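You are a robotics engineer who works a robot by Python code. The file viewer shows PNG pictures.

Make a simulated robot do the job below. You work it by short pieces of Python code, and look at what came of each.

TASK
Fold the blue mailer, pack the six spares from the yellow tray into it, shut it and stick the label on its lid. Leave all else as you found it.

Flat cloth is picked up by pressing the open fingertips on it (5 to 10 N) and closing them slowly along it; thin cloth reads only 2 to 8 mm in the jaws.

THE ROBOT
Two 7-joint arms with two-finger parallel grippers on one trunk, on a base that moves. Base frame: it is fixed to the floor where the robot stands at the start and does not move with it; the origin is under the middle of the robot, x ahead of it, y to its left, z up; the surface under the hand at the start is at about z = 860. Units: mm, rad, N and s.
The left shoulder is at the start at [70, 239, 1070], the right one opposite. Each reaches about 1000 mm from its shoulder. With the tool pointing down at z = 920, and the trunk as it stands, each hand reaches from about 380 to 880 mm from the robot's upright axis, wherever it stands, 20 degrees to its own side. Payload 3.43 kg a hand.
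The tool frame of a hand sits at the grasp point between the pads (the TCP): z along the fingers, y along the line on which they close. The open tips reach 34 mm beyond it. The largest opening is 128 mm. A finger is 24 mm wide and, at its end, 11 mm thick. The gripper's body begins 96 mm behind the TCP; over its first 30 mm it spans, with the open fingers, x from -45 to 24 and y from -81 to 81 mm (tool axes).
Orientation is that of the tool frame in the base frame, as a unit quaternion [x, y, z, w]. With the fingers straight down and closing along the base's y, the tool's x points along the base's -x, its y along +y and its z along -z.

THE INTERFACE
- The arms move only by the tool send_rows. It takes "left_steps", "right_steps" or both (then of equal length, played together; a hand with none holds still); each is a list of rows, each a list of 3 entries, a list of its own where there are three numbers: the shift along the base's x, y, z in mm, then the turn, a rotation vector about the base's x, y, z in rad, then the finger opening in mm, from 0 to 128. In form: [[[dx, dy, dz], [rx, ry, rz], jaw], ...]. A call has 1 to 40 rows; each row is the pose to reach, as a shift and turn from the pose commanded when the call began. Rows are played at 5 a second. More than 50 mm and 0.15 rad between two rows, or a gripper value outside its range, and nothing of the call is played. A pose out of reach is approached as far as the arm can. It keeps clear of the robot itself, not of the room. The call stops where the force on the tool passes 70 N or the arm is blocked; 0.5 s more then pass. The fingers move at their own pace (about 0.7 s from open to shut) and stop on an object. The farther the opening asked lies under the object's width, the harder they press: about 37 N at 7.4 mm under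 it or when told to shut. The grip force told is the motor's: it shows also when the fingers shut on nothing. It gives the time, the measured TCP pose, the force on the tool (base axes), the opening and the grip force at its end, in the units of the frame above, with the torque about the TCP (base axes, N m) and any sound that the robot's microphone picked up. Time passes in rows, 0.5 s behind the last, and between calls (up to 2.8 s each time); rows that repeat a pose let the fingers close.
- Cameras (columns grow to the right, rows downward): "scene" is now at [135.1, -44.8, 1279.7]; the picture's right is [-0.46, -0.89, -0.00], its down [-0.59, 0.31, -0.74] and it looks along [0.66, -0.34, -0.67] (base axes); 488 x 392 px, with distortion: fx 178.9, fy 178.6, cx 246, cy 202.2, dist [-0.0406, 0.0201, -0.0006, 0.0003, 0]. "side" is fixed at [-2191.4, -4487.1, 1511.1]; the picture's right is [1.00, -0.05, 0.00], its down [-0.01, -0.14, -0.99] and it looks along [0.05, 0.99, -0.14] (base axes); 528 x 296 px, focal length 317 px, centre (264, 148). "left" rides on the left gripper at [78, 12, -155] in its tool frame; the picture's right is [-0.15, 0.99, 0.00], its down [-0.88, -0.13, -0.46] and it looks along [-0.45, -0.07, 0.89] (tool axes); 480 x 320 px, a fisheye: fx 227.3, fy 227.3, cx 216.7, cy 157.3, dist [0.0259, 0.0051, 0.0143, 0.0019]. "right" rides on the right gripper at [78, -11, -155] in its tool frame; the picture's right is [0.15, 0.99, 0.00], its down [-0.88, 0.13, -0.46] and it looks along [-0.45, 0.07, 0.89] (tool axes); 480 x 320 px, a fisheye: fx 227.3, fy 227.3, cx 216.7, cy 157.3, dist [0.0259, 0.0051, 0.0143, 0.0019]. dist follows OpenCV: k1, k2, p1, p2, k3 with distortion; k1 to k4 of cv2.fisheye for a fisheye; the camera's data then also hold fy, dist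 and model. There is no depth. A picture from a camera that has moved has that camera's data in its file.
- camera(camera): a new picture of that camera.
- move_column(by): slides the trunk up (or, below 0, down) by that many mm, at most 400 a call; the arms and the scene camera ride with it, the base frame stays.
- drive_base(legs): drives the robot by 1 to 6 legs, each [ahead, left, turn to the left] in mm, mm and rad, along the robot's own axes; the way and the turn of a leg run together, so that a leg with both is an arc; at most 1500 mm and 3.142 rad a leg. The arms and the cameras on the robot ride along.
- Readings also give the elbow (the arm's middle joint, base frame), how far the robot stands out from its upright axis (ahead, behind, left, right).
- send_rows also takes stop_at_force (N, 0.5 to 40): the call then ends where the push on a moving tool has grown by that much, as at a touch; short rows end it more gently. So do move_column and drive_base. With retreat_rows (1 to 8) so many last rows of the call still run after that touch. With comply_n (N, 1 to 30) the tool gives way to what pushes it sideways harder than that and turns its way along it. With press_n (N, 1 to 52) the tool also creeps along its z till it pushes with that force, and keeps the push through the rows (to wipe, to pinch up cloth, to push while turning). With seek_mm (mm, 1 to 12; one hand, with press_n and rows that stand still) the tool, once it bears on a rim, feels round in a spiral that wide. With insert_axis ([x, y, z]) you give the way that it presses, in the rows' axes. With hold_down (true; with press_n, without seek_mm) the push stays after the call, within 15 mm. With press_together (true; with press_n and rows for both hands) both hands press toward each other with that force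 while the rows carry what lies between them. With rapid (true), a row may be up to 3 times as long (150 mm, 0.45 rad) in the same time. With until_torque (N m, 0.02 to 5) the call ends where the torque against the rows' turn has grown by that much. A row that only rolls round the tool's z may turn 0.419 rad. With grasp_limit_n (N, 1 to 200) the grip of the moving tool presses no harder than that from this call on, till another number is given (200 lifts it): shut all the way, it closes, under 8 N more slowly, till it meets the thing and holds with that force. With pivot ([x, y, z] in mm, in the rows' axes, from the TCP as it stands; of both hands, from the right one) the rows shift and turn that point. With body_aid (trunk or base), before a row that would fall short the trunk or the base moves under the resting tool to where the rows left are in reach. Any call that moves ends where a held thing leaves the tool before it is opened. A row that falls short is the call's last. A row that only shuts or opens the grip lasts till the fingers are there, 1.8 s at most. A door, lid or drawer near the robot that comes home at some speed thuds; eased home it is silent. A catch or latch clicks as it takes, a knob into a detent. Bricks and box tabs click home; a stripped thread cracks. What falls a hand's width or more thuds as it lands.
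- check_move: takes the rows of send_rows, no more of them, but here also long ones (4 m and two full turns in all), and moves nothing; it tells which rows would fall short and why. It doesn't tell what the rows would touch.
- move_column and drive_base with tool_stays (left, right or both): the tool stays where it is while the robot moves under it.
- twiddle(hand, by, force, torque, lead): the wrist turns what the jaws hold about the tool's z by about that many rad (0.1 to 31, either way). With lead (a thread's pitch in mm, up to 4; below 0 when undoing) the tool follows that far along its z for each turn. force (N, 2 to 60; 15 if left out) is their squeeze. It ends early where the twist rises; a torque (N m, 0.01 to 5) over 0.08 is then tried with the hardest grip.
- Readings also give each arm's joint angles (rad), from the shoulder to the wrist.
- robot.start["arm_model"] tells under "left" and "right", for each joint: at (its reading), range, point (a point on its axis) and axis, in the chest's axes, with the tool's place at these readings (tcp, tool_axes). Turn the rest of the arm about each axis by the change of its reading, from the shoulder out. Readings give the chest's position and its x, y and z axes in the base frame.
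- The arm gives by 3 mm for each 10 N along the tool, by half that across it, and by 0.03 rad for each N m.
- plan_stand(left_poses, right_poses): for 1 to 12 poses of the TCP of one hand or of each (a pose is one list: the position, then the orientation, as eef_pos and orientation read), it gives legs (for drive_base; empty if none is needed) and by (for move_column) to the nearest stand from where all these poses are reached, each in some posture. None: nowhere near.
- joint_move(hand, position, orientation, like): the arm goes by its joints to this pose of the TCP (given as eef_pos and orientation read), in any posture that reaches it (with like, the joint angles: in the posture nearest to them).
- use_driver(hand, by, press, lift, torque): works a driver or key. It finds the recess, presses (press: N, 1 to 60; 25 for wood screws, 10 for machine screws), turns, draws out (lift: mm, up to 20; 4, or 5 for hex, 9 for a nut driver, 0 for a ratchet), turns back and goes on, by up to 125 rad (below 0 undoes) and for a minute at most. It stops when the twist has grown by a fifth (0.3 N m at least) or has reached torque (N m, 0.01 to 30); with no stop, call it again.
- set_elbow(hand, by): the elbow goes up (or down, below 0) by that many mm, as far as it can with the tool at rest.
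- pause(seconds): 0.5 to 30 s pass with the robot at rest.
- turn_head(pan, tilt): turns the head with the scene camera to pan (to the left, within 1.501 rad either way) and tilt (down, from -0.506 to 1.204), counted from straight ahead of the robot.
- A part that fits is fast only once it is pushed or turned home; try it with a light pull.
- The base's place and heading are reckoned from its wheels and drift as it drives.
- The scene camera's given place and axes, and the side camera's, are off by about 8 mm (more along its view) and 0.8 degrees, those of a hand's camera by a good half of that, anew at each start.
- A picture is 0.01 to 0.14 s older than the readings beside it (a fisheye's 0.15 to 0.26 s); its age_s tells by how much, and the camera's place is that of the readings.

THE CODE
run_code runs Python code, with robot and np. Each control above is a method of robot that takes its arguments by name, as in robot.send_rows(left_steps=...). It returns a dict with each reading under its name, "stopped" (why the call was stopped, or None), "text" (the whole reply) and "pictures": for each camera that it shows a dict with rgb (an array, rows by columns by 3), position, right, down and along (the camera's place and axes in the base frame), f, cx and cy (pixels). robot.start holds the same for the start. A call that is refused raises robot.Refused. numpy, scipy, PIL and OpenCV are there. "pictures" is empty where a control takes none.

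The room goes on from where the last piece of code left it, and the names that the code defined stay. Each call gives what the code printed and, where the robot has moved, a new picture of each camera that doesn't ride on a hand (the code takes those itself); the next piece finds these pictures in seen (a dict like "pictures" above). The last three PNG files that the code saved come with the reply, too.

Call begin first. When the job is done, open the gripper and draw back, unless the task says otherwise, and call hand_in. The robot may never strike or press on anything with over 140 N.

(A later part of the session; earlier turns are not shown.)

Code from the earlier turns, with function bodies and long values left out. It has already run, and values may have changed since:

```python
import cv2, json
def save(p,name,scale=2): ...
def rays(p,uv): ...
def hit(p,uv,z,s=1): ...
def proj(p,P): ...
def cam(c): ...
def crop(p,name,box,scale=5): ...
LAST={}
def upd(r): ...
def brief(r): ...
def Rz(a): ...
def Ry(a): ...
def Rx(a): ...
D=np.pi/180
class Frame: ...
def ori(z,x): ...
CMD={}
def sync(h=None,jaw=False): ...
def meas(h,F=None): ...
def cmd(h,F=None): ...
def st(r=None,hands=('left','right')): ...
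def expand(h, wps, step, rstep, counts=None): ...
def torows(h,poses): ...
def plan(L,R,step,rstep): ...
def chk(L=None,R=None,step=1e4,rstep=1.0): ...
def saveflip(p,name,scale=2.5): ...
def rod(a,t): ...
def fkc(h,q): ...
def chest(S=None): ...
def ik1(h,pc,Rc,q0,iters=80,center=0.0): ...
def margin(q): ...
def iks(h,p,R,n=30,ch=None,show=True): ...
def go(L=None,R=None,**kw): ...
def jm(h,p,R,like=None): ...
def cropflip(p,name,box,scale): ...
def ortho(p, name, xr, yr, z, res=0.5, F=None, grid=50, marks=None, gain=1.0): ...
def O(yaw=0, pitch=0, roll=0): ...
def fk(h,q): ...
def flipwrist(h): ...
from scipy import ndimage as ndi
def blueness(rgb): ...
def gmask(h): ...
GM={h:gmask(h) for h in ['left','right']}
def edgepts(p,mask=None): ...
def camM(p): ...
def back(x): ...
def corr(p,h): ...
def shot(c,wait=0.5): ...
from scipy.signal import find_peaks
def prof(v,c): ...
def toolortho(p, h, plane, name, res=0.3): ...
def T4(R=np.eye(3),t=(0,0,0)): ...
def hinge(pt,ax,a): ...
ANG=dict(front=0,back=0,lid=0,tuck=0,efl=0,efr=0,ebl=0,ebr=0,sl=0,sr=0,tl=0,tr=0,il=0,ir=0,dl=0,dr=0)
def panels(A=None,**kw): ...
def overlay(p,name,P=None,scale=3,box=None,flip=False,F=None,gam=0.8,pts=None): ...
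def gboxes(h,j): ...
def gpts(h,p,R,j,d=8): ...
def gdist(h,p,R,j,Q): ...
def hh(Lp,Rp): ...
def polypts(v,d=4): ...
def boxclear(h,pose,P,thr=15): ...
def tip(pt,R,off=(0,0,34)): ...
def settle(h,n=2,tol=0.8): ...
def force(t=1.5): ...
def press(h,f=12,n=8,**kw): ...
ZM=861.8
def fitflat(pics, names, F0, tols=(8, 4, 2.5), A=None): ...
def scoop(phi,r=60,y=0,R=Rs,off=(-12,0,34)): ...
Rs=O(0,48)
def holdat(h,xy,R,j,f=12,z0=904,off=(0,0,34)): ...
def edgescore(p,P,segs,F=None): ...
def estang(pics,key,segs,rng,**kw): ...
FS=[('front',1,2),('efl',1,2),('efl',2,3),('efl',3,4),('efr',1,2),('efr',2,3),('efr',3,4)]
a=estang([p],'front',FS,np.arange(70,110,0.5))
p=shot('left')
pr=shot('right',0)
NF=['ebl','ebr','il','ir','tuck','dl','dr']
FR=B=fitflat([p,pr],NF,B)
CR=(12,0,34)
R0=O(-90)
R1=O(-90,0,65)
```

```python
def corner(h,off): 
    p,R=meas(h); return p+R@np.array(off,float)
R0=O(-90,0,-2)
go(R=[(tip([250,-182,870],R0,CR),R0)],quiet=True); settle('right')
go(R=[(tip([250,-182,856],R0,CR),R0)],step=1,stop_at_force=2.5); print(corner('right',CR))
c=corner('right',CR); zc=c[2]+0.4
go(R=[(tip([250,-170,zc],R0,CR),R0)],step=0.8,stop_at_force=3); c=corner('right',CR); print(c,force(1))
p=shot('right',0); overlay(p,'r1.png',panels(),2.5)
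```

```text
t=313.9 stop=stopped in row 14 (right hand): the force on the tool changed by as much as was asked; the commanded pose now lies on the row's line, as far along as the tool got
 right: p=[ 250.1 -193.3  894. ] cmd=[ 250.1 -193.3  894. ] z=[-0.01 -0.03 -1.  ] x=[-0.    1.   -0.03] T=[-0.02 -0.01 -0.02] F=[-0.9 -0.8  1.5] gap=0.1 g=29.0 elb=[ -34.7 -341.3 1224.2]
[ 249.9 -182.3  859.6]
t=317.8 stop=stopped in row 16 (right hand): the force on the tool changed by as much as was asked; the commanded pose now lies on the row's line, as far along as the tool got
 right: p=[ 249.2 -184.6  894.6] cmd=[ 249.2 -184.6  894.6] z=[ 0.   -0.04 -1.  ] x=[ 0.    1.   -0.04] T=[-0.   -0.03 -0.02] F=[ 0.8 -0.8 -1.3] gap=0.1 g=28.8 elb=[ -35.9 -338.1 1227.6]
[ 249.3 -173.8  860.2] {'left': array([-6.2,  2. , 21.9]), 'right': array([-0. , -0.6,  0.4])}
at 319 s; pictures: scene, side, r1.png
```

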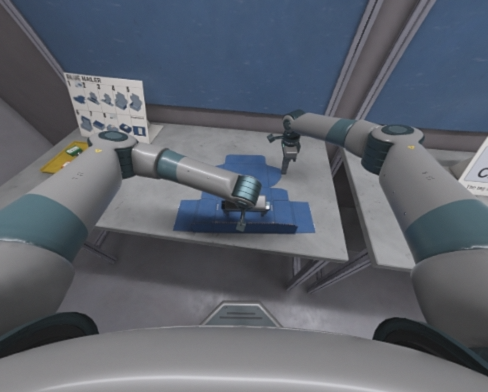

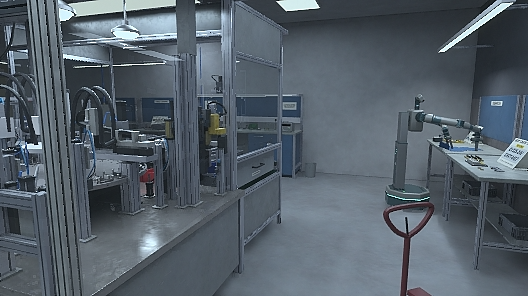

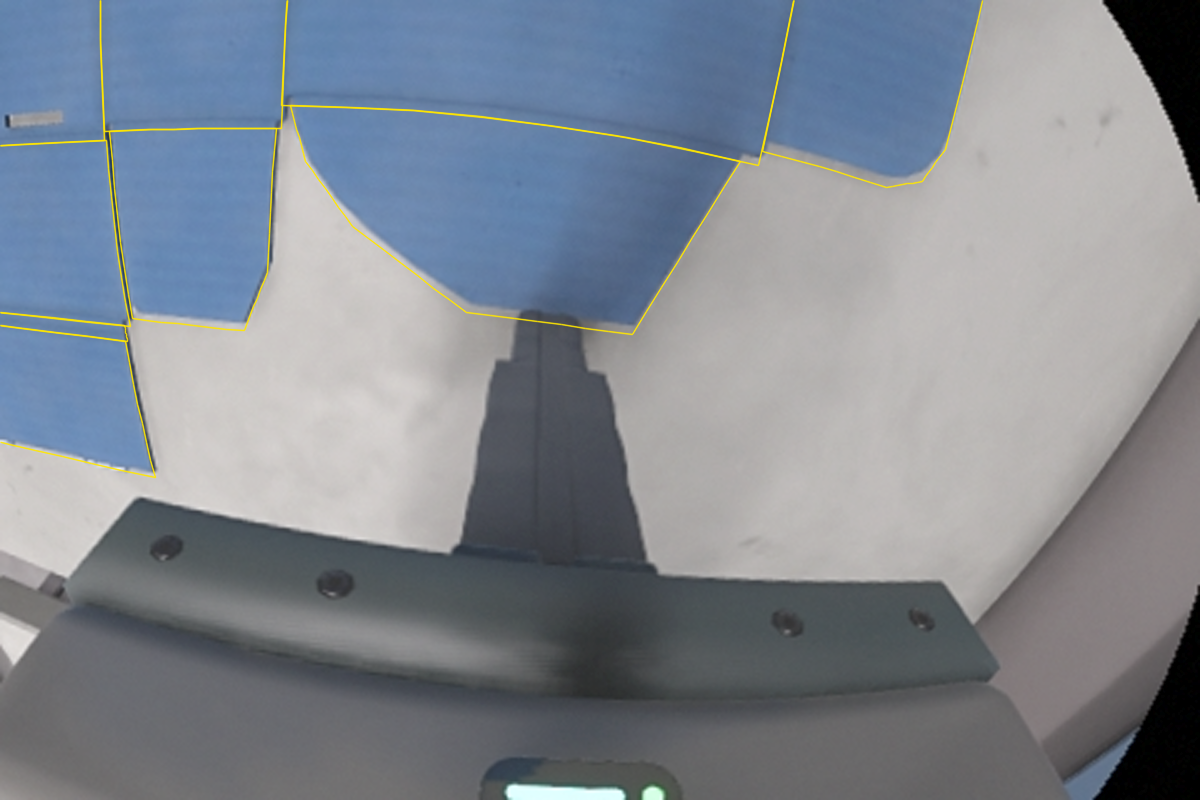

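```python
c0=c.copy()
def liftpt(d,extra=0,pre=1.5,w=66): return c0+[0,pre+w*(1-np.cos(d*D)),w*np.sin(d*D)+extra]
go(R=[(tip(q,R0,CR),R0) for q in [c0+[0,1.2,0],liftpt(2),liftpt(5),liftpt(10),liftpt(15),liftpt(20),liftpt(25,3),liftpt(28,12),liftpt(30,22)]],step=4)
print(force(1),corner('right',CR))
p=shot('right',0); overlay(p,'r1.png',panels(dr=32,back=5,lid=3),2.5)
p=shot('scene',0); overlay(p,'r2.png',None,6,box=(170,120,340,240))
```

```text
t=323.2 stop=None
 right: p=[ 249.  -175.5  950.3] cmd=[ 249.3 -174.3  949.6] z=[ 0.   -0.04 -1.  ] x=[ 0.    1.   -0.04] T=[ 0.    0.02 -0.03] F=[-0.2  0.   0.2] gap=0.1 g=29.4 elb=[ -30.6 -345.7 1255.8]
{'left': array([-5.7,  1.8, 21.6]), 'right': array([-0.1, -0.2,  0.2])} [ 249.3 -164.6  916. ]
at 324 s; pictures: scene, side, r1.png, r2.png
```

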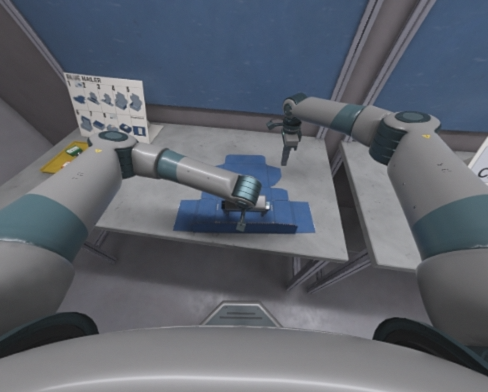

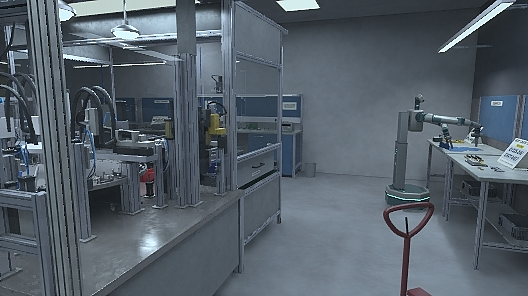

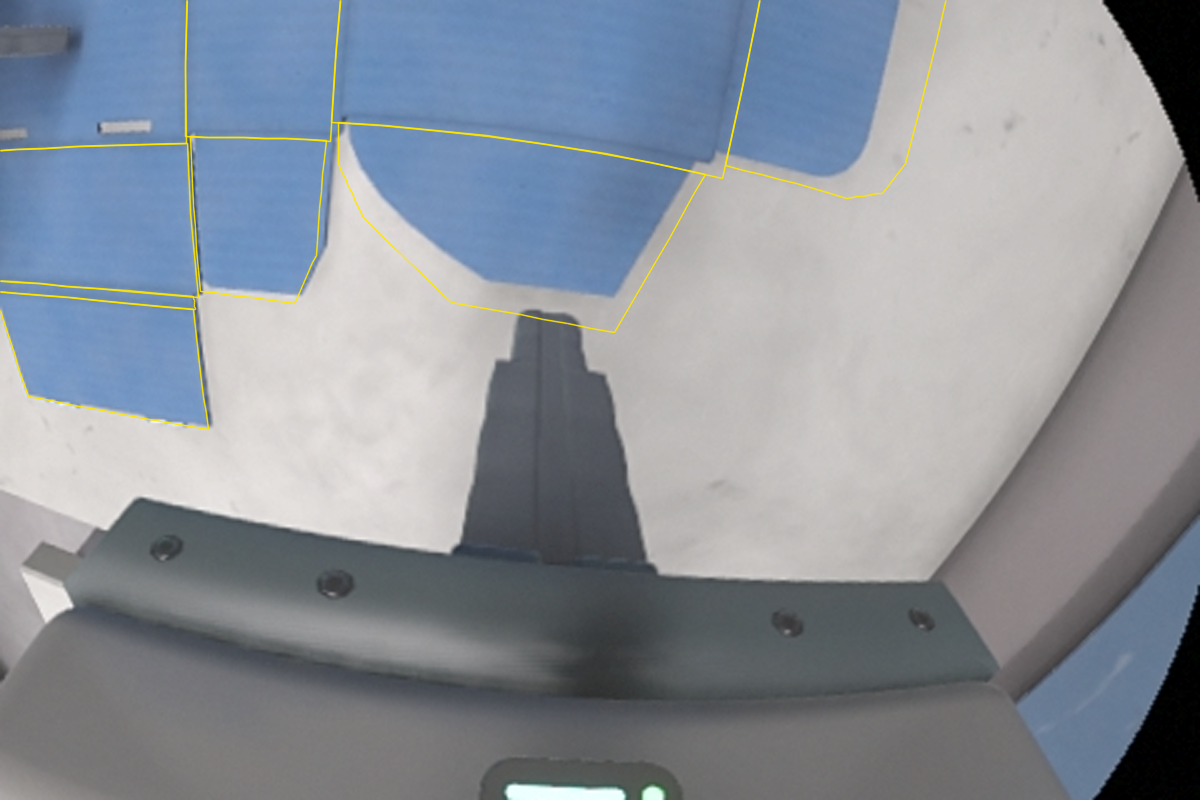

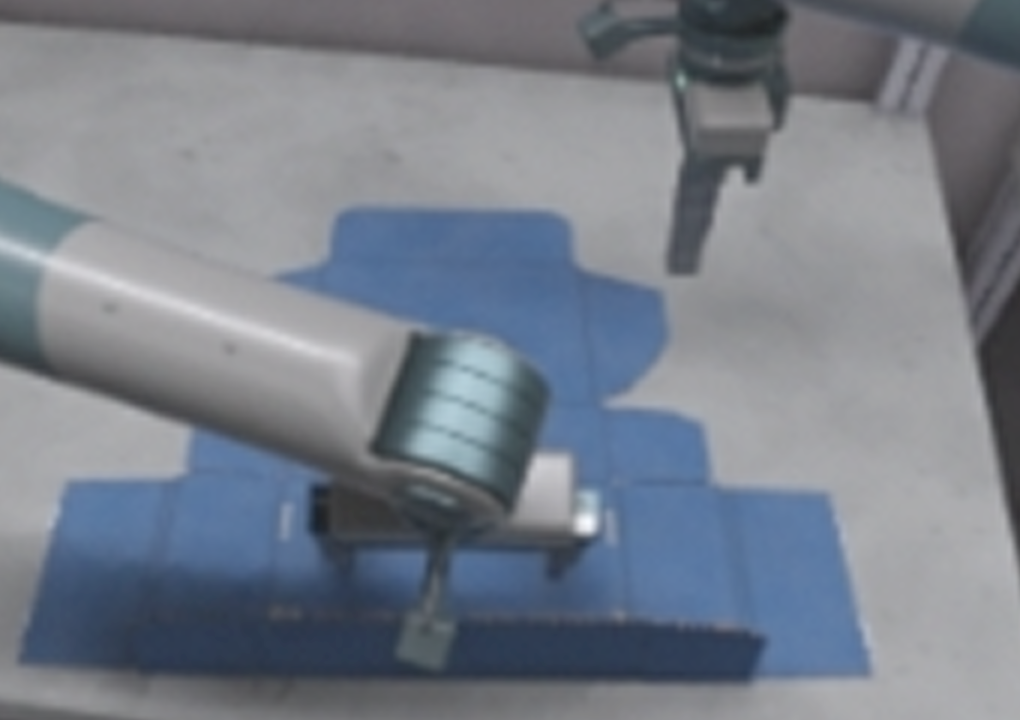

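```python
p=shot('right',0); B1=fitflat([p],['ebr','ir','tuck','dr'],B)
go(R=[(tip([250,-182,900],R0,CR),R0),(tip([250,-181,866],R0,CR),R0)],quiet=True); settle('right')
go(R=[(tip([250,-181,856],R0,CR),R0)],step=1,stop_at_force=2.5,quiet=True); c=corner('right',CR); print(c)
go(R=[(tip([250,-165,c[2]+0.2],R0,CR),R0)],step=0.8,stop_at_force=3,quiet=True); c0=corner('right',CR); print(c0,force(1))
for dy,dz in [(0.7,0),(1.4,0),(2.0,1),(2.3,3),(2.6,6),(3.2,10)]:
    go(R=[(tip(c0+[0,dy,dz],R0,CR),R0)],quiet=True)
    print(dy,dz,corner('right',CR)-c0,force(1)['right'])
p=shot('right',0); overlay(p,'r1.png',panels(),2.5,F=B1)
```

```text
shift [0.31 1.36 0.26] 497 0.5418383473357617
[ 250.5 -180.4  858.8]
[ 249.8 -179.7  861.3] {'left': array([-5.9,  1.5, 21.3]), 'right': array([-0.3,  0.9,  1. ])}
0.7 0 [ 0.1 -0.5 -0. ] [ 0.6 -0.6  1.3]
1.4 0 [-0.4  0.  -0. ] [-0.9 -1.9  3.6]
2.0 1 [-0.4 -0.9 -1. ] [-0.4 -1.   1.3]
2.3 3 [-0.2  0.9  0.7] [-0.1 -0.  -0. ]
2.6 6 [-0.4  1.4  2.9] [-0.   0.1  0. ]
3.2 10 [0.4 1.1 6.6] [0.2 0.  0. ]
at 340 s; pictures: scene, side, r1.png
```

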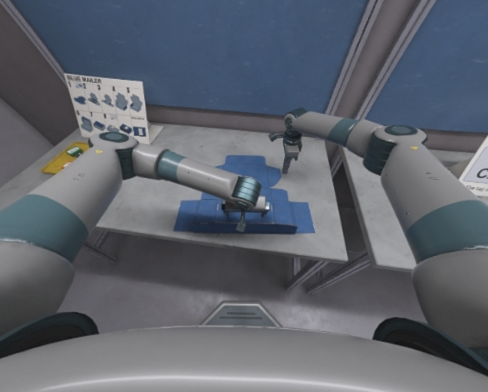

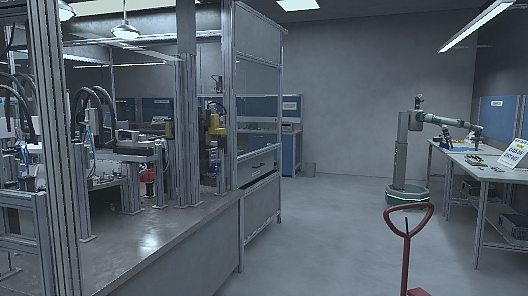

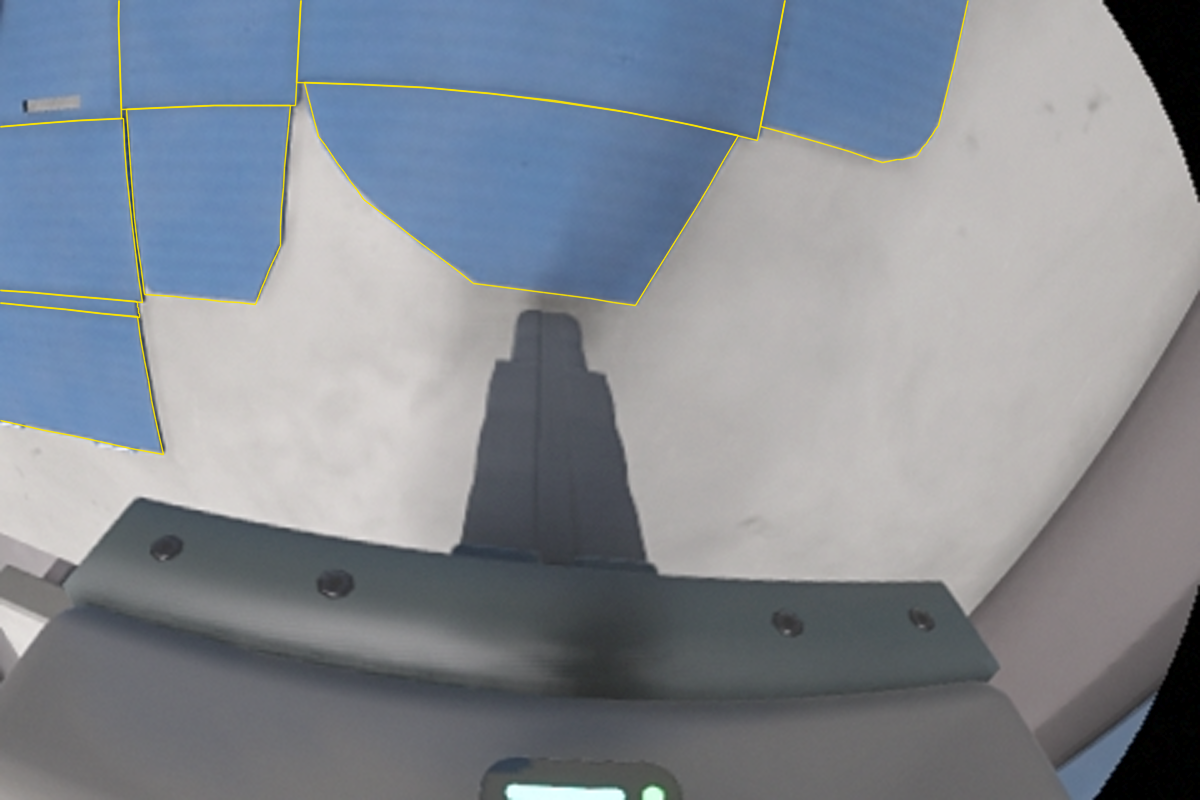

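```python
def rel(h,shifts,rots=None,jaw=None,**kw):
    j=CMD[h][2] if jaw is None else jaw
    rows=[[list(map(float,FR.R@np.array(s,float))),[0,0,0] if rots is None else list(map(float,FR.R@np.array(rots[i],float))),float(j)] for i,s in enumerate(shifts)]
    if 'insert_axis' in kw: kw['insert_axis']=list(map(float,FR.R@np.array(kw['insert_axis'],float)))
    if 'pivot' in kw: kw['pivot']=list(map(float,FR.R@np.array(kw['pivot'],float)))
    r=upd(getattr(robot,'send_rows')(**{h+'_steps':rows},**kw)); sync(h); CMD[h][2]=j; st(r,[h]); return r
sync('right')
r=rel('right',[[0,0,-i*0.7] for i in range(1,20)],stop_at_force=2); print(corner('right',CR))
r=rel('right',[[0,0,1.2]]*3); print(corner('right',CR),force(1)['right'])
r=rel('right',[[0,i*0.7,0] for i in range(1,20)],stop_at_force=3); print(corner('right',CR),force(1)['right'])
r=rel('right',[[0,0,0]]*6,press_n=4,insert_axis=[0,1,0]); print(corner('right',CR),force(1)['right'])
print(r['text'][:400])
```

```text
t=344.0 stop=stopped in row 17 (right hand): the force on the tool changed by as much as was asked; the commanded pose now lies on the row's line, as far along as the tool got
 right: p=[ 250.  -188.1  894. ] cmd=[ 250.  -188.1  894. ] z=[ 0.   -0.04 -1.  ] x=[-0.    1.   -0.04] T=[-0.01  0.01  0.02] F=[-0.5  0.2 -0.8] gap=0.1 g=28.9 elb=[ -34.8 -340.4 1221.7]
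[ 250.  -177.4  859.6]
t=344.8 stop=None
 right: p=[ 249.5 -188.   896. ] cmd=[ 249.5 -188.   896. ] z=[-0.   -0.03 -1.  ] x=[ 0.    1.   -0.03] T=[-0.03  0.01  0.  ] F=[-0.4  0.4  0.6] gap=0.1 g=29.1 elb=[ -35.3 -343.5 1222.9]
[ 249.4 -177.1  861.6] [ 0.2  0.1 -0.2]
t=348.4 stop=stopped in row 11 (right hand): the force on the tool changed by as much as was asked; the commanded pose now lies on the row's line, as far along as the tool got
 right: p=[ 249.6 -183.5  895.6] cmd=[ 249.6 -183.5  895.6] z=[-0.   -0.04 -1.  ] x=[ 0.    1.   -0.04] T=[-0.03  0.01  0.  ] F=[-0.1  0.2 -0.9] gap=0.1 g=28.9 elb=[ -34.3 -335.  1224.5]
[ 249.6 -172.8  861.2] [ 0.1 -0.6 -0.4]
t=351.0 stop=None
 right: p=[ 250.8 -181.9  894.9] cmd=[ 250.8 -181.9  894.9] z=[-0.   -0.04 -1.  ] x=[ 0.    1.   -0.04] T=[-0.12 -0.06  0.04] F=[ 0.9 -3.1 -0.6] gap=0.1 g=28.9 elb=[ -34.3 -335.7 1221.7]
[ 250.8 -171.4  860.4] [ 0.9 -3.2 -0.1]
time: 351.0
left_eef_pos: [575.4, -249.5, 899.6]
left_orientation: [0.122, 0.977, -0.023, 0.173]
left_wrist_force: [-4.3, 3.6, 21.4]
left_mean force: [-4.23, 3.59, 21.29]
left_still pressing with: 22
left_wrist_torque: [0.04, 0.17, 0.19]
left_finger_gap: 128.0
left_grip_force: 0.0
left_joint angles: [1.34, 0.258, -1.826, 2.019, 0.887, -1.491, 1.871]
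left_elbow: [624.1, 75.9, 1192.0]
right_eef_pos:
at 352 s; pictures: scene, side
```

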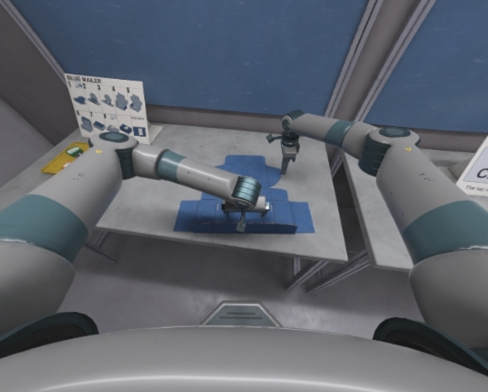

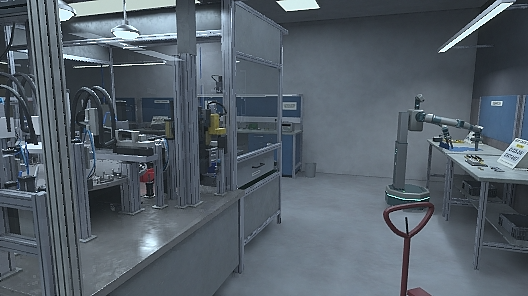

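```python
c0=corner('right',CR)
for dy,dz in [(0.5,2),(0.6,3),(1.0,5),(1.6,6)]:
    r=rel('right',[[0,dy,dz/2],[0,dy,dz]])
    print(corner('right',CR)-c0,force(1)['right'])
p=shot('right',0); overlay(p,'r1.png',panels(),2.5,F=B1)
```

```text
t=352.7 stop=None
 right: p=[ 251.2 -182.8  896.7] cmd=[ 251.2 -182.8  896.7] z=[ 0.   -0.04 -1.  ] x=[ 0.01  1.   -0.04] T=[-0.08 -0.03 -0.01] F=[ 1.2 -2.5 -0.4] gap=0.1 g=29.0 elb=[ -37.1 -335.9 1222.1]
[ 0.6 -0.8  1.4] [ 0.8 -3.  -0.6]
t=354.5 stop=None
 right: p=[ 251.2 -181.7  901.4] cmd=[ 251.2 -181.7  901.4] z=[ 0.   -0.04 -1.  ] x=[ 0.    1.   -0.04] T=[-0.14  0.01 -0.01] F=[ 1.7 -3.4 -0.4] gap=0.1 g=29.0 elb=[ -32.  -337.3 1227.2]
[0.5 0.3 6.1] [ 0.7 -4.  -0.5]
t=356.3 stop=None
 right: p=[ 251.5 -177.5  906.6] cmd=[ 251.5 -177.5  906.6] z=[ 0.   -0.04 -1.  ] x=[-0.    1.   -0.04] T=[-0.02  0.03  0.03] F=[-0.4 -0.4  1. ] gap=0.1 g=28.8 elb=[ -35.8 -334.7 1230.5]
[ 0.8  4.6 11.4] [-0.2 -0.  -0.2]
t=358.1 stop=None
 right: p=[ 250.2 -177.1  909.8] cmd=[ 250.2 -177.1  909.8] z=[ 0.   -0.04 -1.  ] x=[-0.    1.   -0.04] T=[ 0.01 -0.01  0.  ] F=[ 0.3 -0.4 -0.4] gap=0.1 g=29.2 elb=[ -32.7 -337.9 1231.4]
[-0.6  5.  14.6] [-0.1 -0.1 -0.1]
at 359 s; pictures: scene, side, r1.png
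```

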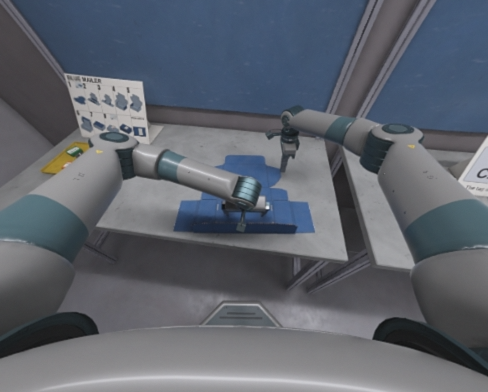

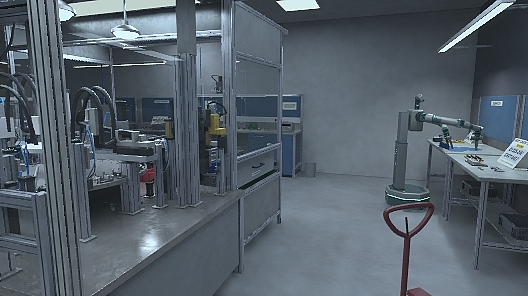

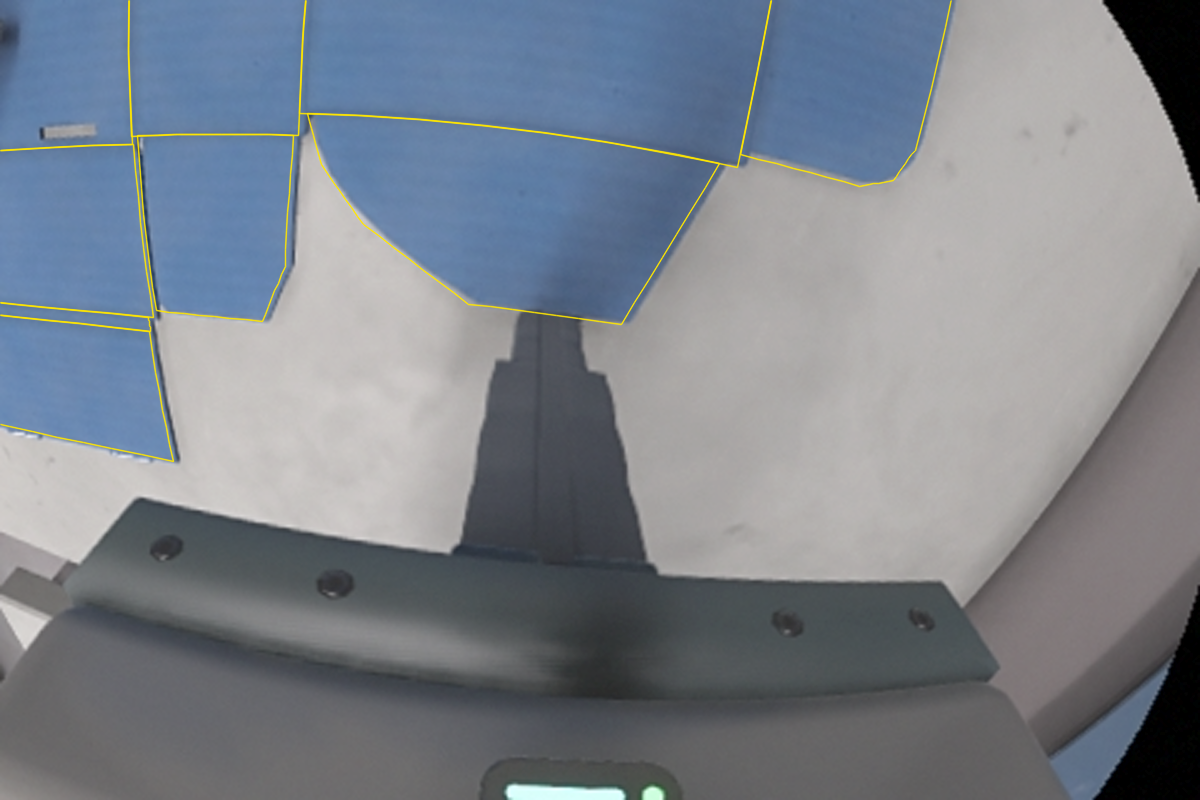

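```python
def edge_touch(h,pt,R,off,dirn,f=5):
    k=h[0].upper(); dirn=np.array(dirn,float)
    go(**{k:[(tip(np.array([pt[0],pt[1],866.])-dirn*6,R,off),R)]},quiet=True); settle(h,1,1.5)
    rel(h,[[0,0,-i*0.7] for i in range(1,20)],stop_at_force=2)
    rel(h,[[0,0,1.0]]*2)
    rel(h,[dirn*i*0.8 for i in range(1,20)],stop_at_force=2.5)
    rel(h,[[0,0,0]]*6,press_n=f,insert_axis=dirn)
    print('corner',corner(h,off))
R0=O(-90,0,0)
go(R=[(tip([250,-182,880],R0,CR),R0)],quiet=True)
edge_touch('right',(250,-174),R0,CR,(0,1,0),5.5)
c0=corner('right',CR); Rn=meas('right')[1]
seq=[(1,7,6),(2.5,15,14),(5,24,22),(8,32,30),(10,38,38),(11,42,46),(11,45,54),(11,47,62)]
go(R=[(tip(c0+[0,dy,dz],Rx(a*D)@Rn,CR),Rx(a*D)@Rn) for dy,dz,a in seq],step=48,rstep=0.149)
p=shot('scene',0); overlay(p,'r2.png',None,6,box=(170,120,340,240))
p=shot('right',0); overlay(p,'r1.png',None,2.5)
```

```text
t=363.9 stop=stopped in row 12 (right hand): the force on the tool changed by as much as was asked; the commanded pose now lies on the row's line, as far along as the tool got
 right: p=[ 249.1 -193.1  894.1] cmd=[ 249.1 -193.1  894.1] z=[ 0. -0. -1.] x=[ 0.  1. -0.] T=[ 0.05 -0.05  0.01] F=[0.6 0.5 1. ] gap=0.1 g=28.8 elb=[ -44.4 -352.6 1218.5]
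t=364.9 stop=None
 right: p=[ 249.3 -194.1  893.3] cmd=[ 249.3 -194.1  893.3] z=[ 0. -0. -1.] x=[-0.  1. -0.] T=[ 0.    0.03 -0.03] F=[-0.5 -0.4  0.3] gap=0.1 g=28.5 elb=[ -44.4 -352.6 1218.5]
t=368.6 stop=stopped in row 16 (right hand): the force on the tool changed by as much as was asked; the commanded pose now lies on the row's line, as far along as the tool got
 right: p=[ 248.6 -183.6  894.2] cmd=[ 248.6 -183.6  894.2] z=[ 0. -0. -1.] x=[-0.  1. -0.] T=[-0.01 -0.01 -0.01] F=[ 0.1 -0.7  0.3] gap=0.1 g=28.9 elb=[ -39.  -344.6 1218.2]
t=370.0 stop=None
 right: p=[ 248.9 -183.3  894.2] cmd=[ 248.9 -183.3  894.2] z=[-0.   -0.01 -1.  ] x=[ 0.    1.   -0.01] T=[-0.19 -0.05  0.  ] F=[ 1.9 -6.3  0.1] gap=0.1 g=29.1 elb=[ -37.5 -344.7 1218. ]
corner [ 248.9 -171.6  860.1]
t=372.9 stop=None
 right: p=[ 249.7 -192.1  914. ] cmd=[ 248.9 -196.2  912.8] z=[-0.    0.88 -0.47] x=[0.01 0.47 0.88] T=[0.01 0.01 0.01] F=[-0.7 -1.  -0.3] gap=0.1 g=29.4 elb=[ -72.9 -367.3 1127.6]
at 373 s; pictures: scene, side, r2.png, r1.png
```

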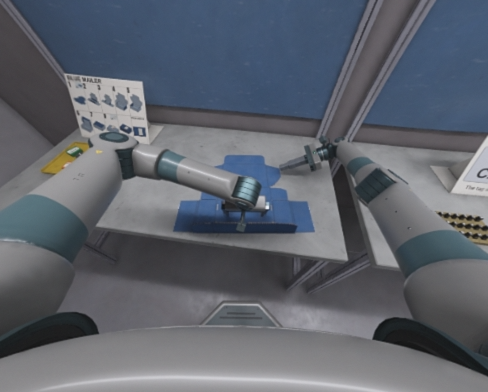

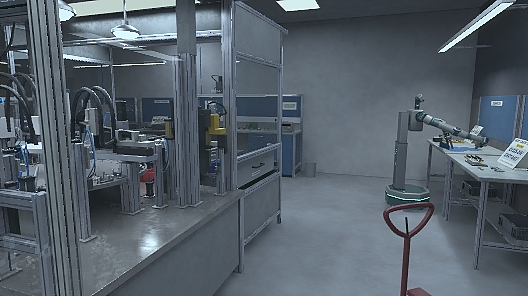

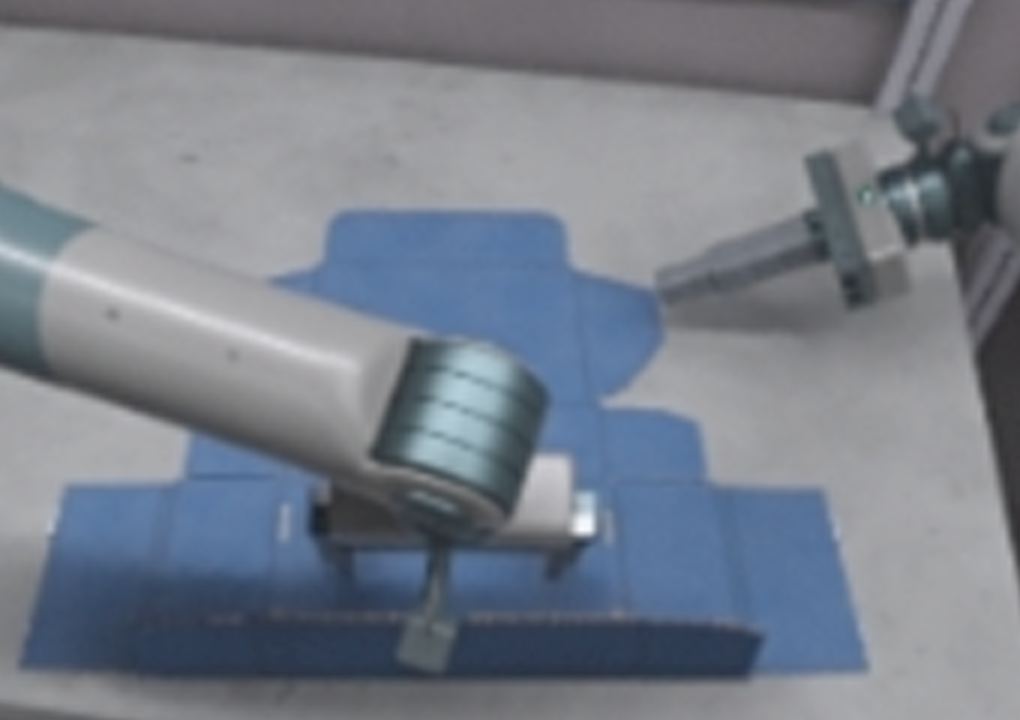

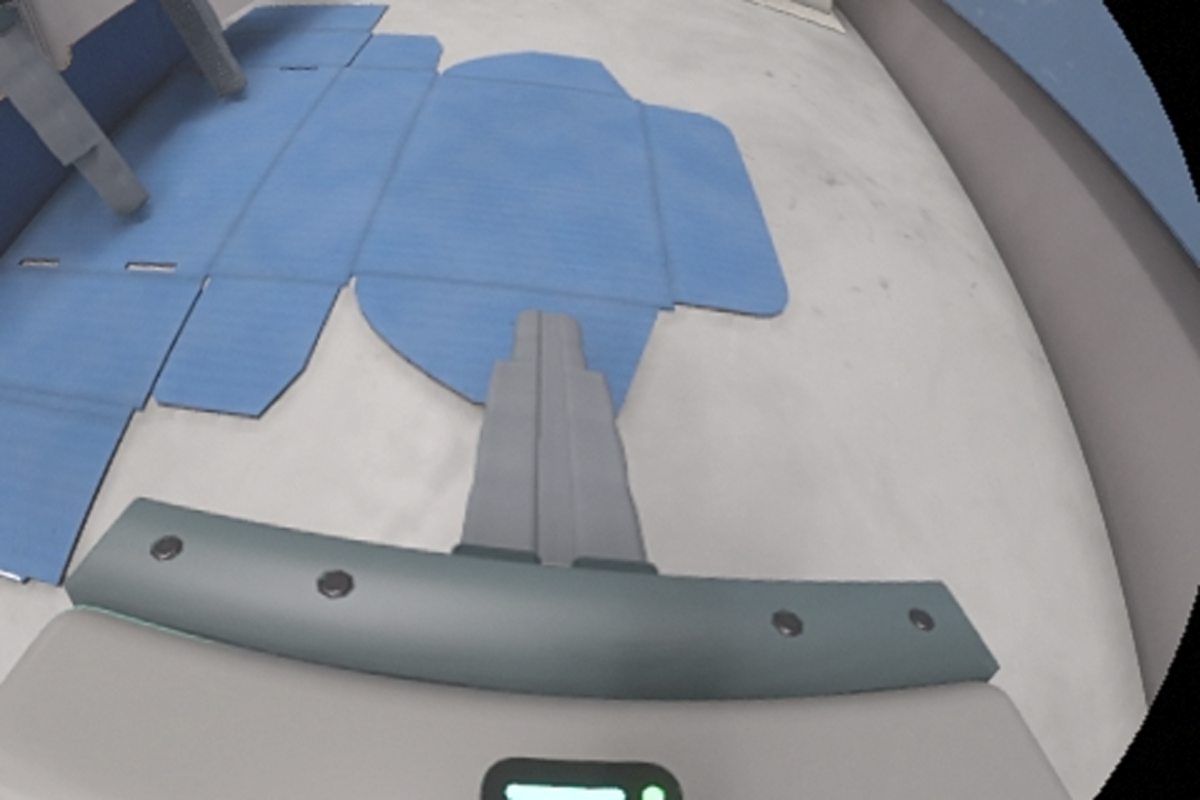

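```python
go(L=[([-30,0,1010],O(0,20))],R=[([200,-260,980],O(-90,0,45))],quiet=True)
go(L=[([-60,40,1020],O(-90,0))],quiet=True)
p=shot('left'); pr=shot('right',0); ps=shot('scene',0)
fitflat([p],NF,B);fitflat([ps],NF,B)
FR=B=fitflat([p,ps],NF,B)
a=estang([p],'front',FS,np.arange(75,105,0.5))
overlay(p,'r1.png',panels(front=a),2.5)
```

```text
shift [ 3.48 -1.75  1.07] 288 0.4254421851448699
shift [0.85 0.96 1.07] 218 0.7648073586218946
shift [2.7  0.72 0.71] 462 1.0715953200637223
front [(91.5, 11.9), (76.0, 5.7), (83.5, 2.5)]
at 379 s; pictures: scene, side, r1.png
```

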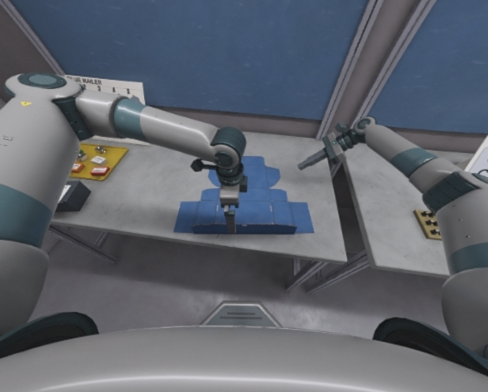

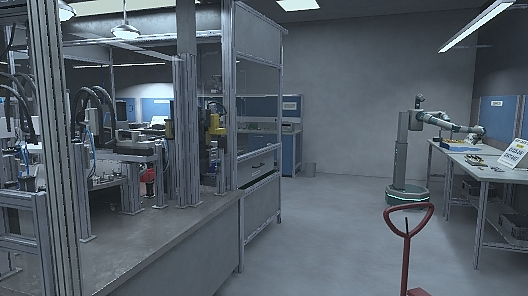

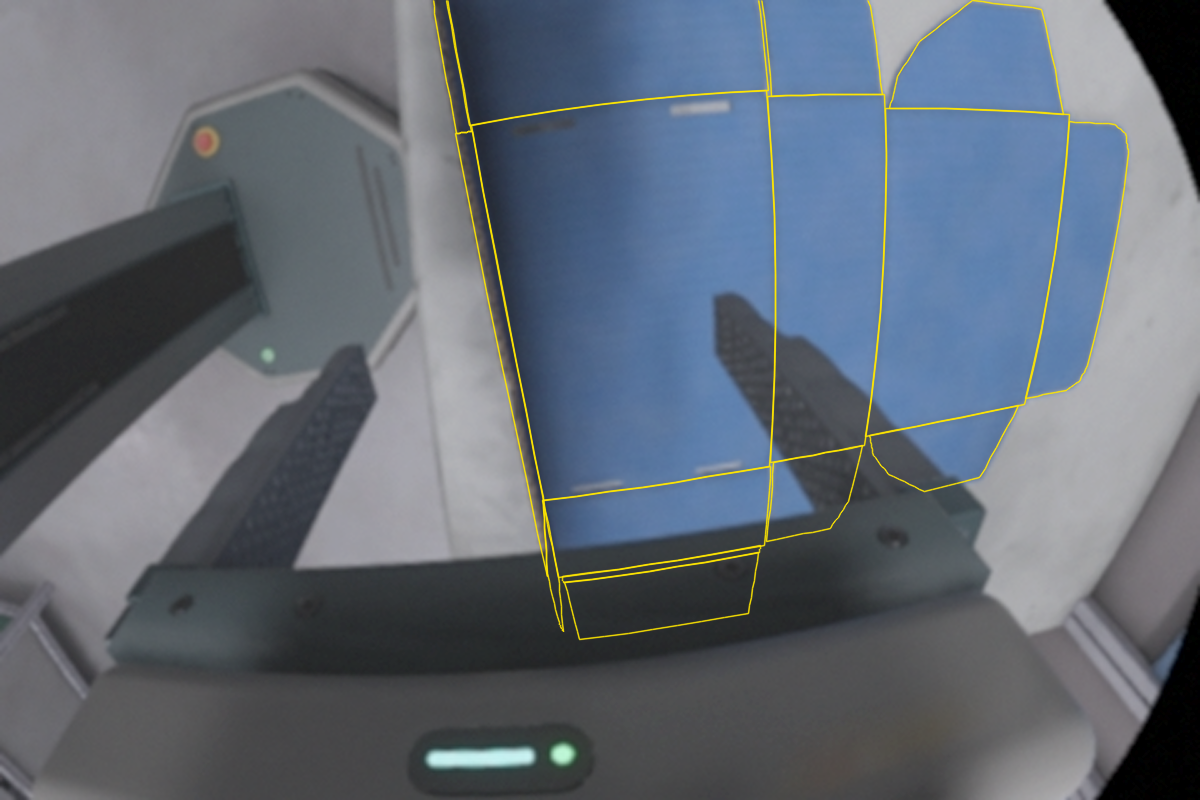

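```python
RP=O(-90)
go(L=[([-79.5,0,990],RP,40),([-79.5,0,906],RP,40)],step=25,quiet=True); settle('left',1)
go(L=[(None,None,0)],hold=5,grasp_limit_n=25)
PINCH=cmd('left')[0]
def liftfront(h,tilt):
    Rr=Ry(tilt*D); hp=np.array([-79.2,0,ZM])
    return (hp+[458-np.sqrt(458**2-h**2),0,h]+Rr@(PINCH-hp),Rr@RP)
go(L=[liftfront(h,h/13) for h in (10,30,60,90,130)],step=15)
print(force(1))
R1=O(-90,0,70)
go(R=[(tip([135,-230,900],R1,CR),R1)])
ps=shot('scene'); overlay(ps,'r2.png',None,6,box=(170,120,340,240))
pr=shot('right',0); overlay(pr,'r1.png',None,2.5)
```

```text
t=384.1 stop=None
 left: p=[-78.5   0.8 906.7] cmd=[-79.5  -0.  906. ] z=[ 0. -0. -1.] x=[-0.  1. -0.] T=[-0.04 -0.02  0.03] F=[-0.  -0.4  0.1] gap=2.7 g=22.4 elb=[ -27.8  324.6 1236. ]
t=387.0 stop=None
 left: p=[ -54.1   -0.5 1036.1] cmd=[ -53.    -0.  1035.4] z=[-0.17 -0.   -0.99] x=[-0.  1. -0.] T=[-0.    0.02 -0.02] F=[ 0.2  0.6 -1.1] gap=2.7 g=22.6 elb=[ -23.4  335.2 1310.7]
{'left': array([ 0.1, -0.2, -0.7]), 'right': array([-0.1,  0.2,  0.1])}
t=389.7 stop=None
 right: p=[ 135.5 -263.1  900.4] cmd=[ 135.  -266.1  900.4] z=[ 0.    0.94 -0.33] x=[0.   0.33 0.94] T=[0.   0.02 0.  ] F=[0.3 0.1 0.5] gap=0.1 g=28.3 elb=[-190.6 -489.4 1091.8]
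at 390 s; pictures: scene, side, r2.png, r1.png
```

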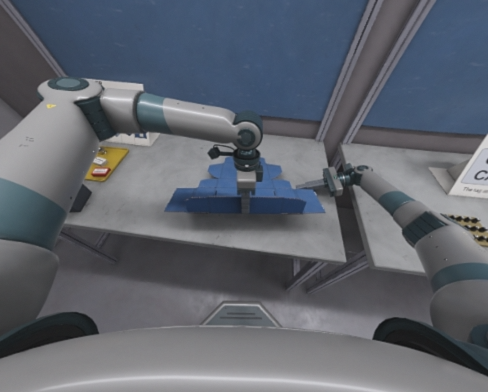

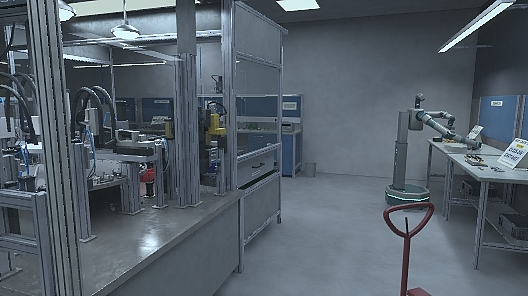

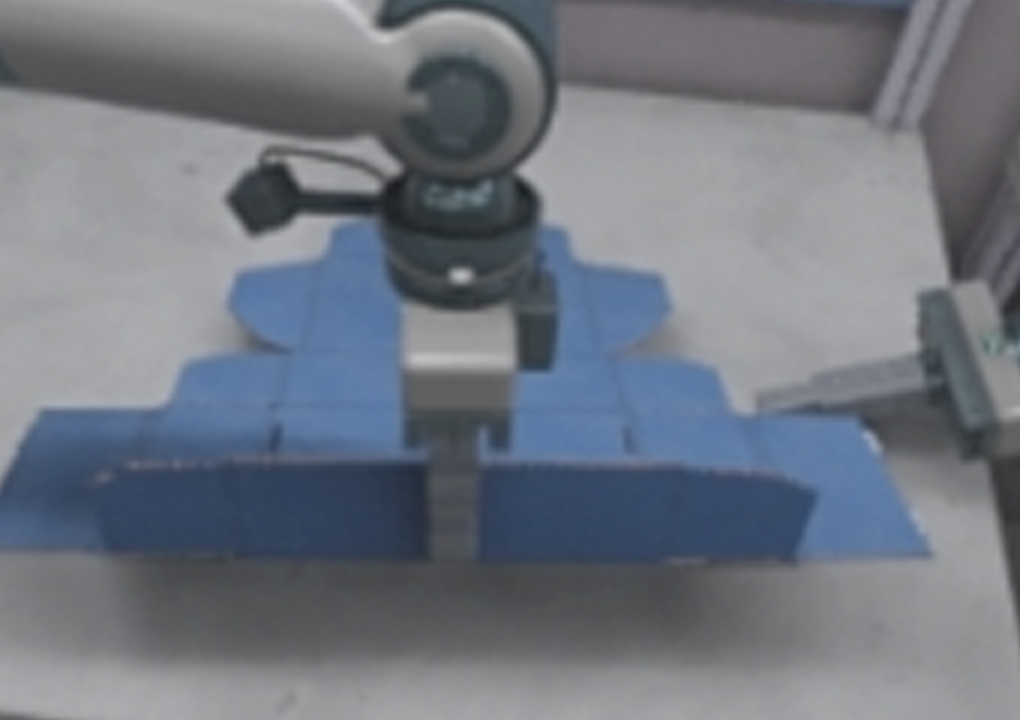

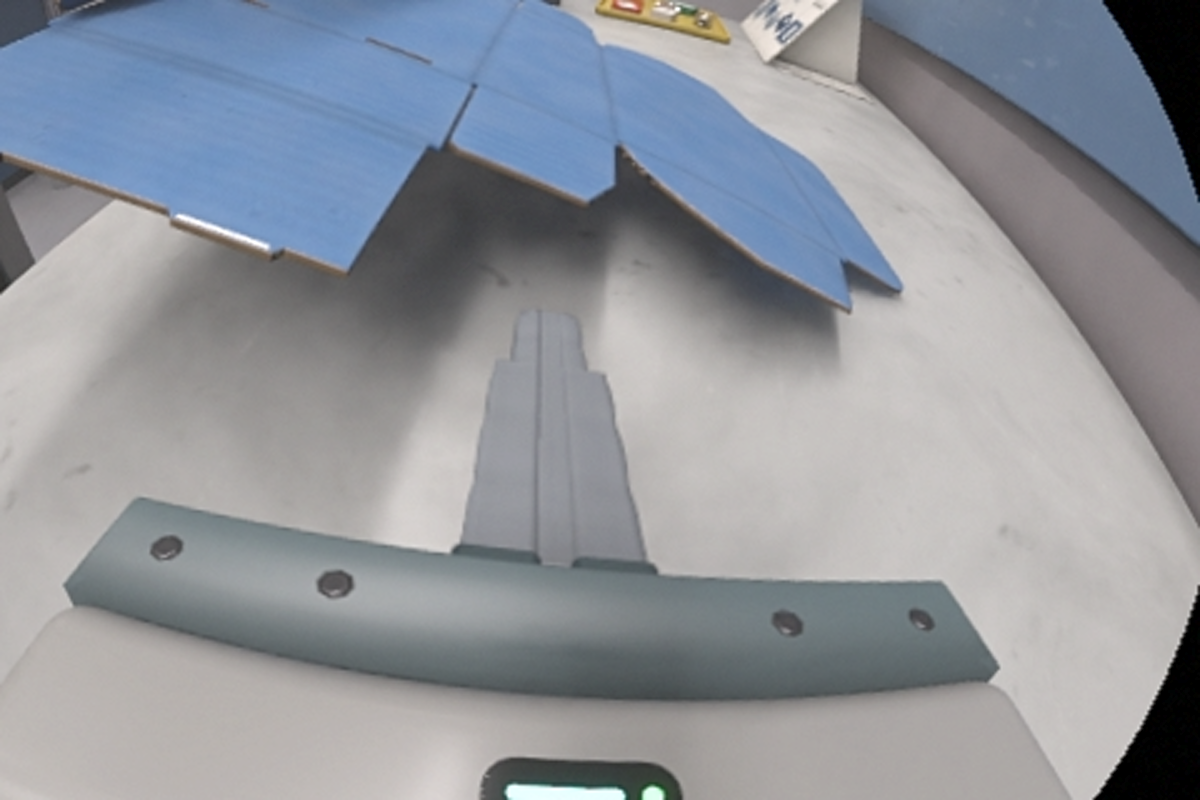

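```python
go(R=[(tip([168,-220,886],R1,CR),R1),(tip([168,-80,886],R1,CR),R1)],step=20)
go(L=[liftfront(h,h/13) for h in (90,60,30,10,0)],step=15)
print(force(1))
go(L=[(None,None,40)],hold=3,quiet=True)
go(L=[([-79.5,0,1000],RP,40)],quiet=True)
ps=shot('scene'); overlay(ps,'r2.png',panels(back=15),6,box=(170,120,340,240))
pr=shot('right',0); overlay(pr,'r1.png',panels(back=15),2.5)
pl=shot('left',0); overlay(pl,'r3.png',panels(back=15),2.5)
```

```text
t=393.3 stop=None
 right: p=[ 168.2 -112.1  885.4] cmd=[ 168.  -116.1  886.4] z=[-0.    0.94 -0.33] x=[0.   0.33 0.94] T=[ 0.01 -0.01  0.  ] F=[-0.6 -0.1 -0.2] gap=0.1 g=28.7 elb=[-149.  -416.8 1071.6]
t=396.1 stop=None
 left: p=[-81.4  -1.2 907. ] cmd=[-79.5  -0.  906. ] z=[ 0.   -0.01 -1.  ] x=[-0.01  1.   -0.01] T=[-0.08 -0.06  0.13] F=[ 0.3 -0.4  0. ] gap=2.7 g=22.8 elb=[ -24.6  321.3 1236.7]
{'left': array([0.4, 0.4, 0.1]), 'right': array([-0.3, -0.3, -0.9])}
at 400 s; pictures: scene, side, r2.png, r1.png, r3.png
```

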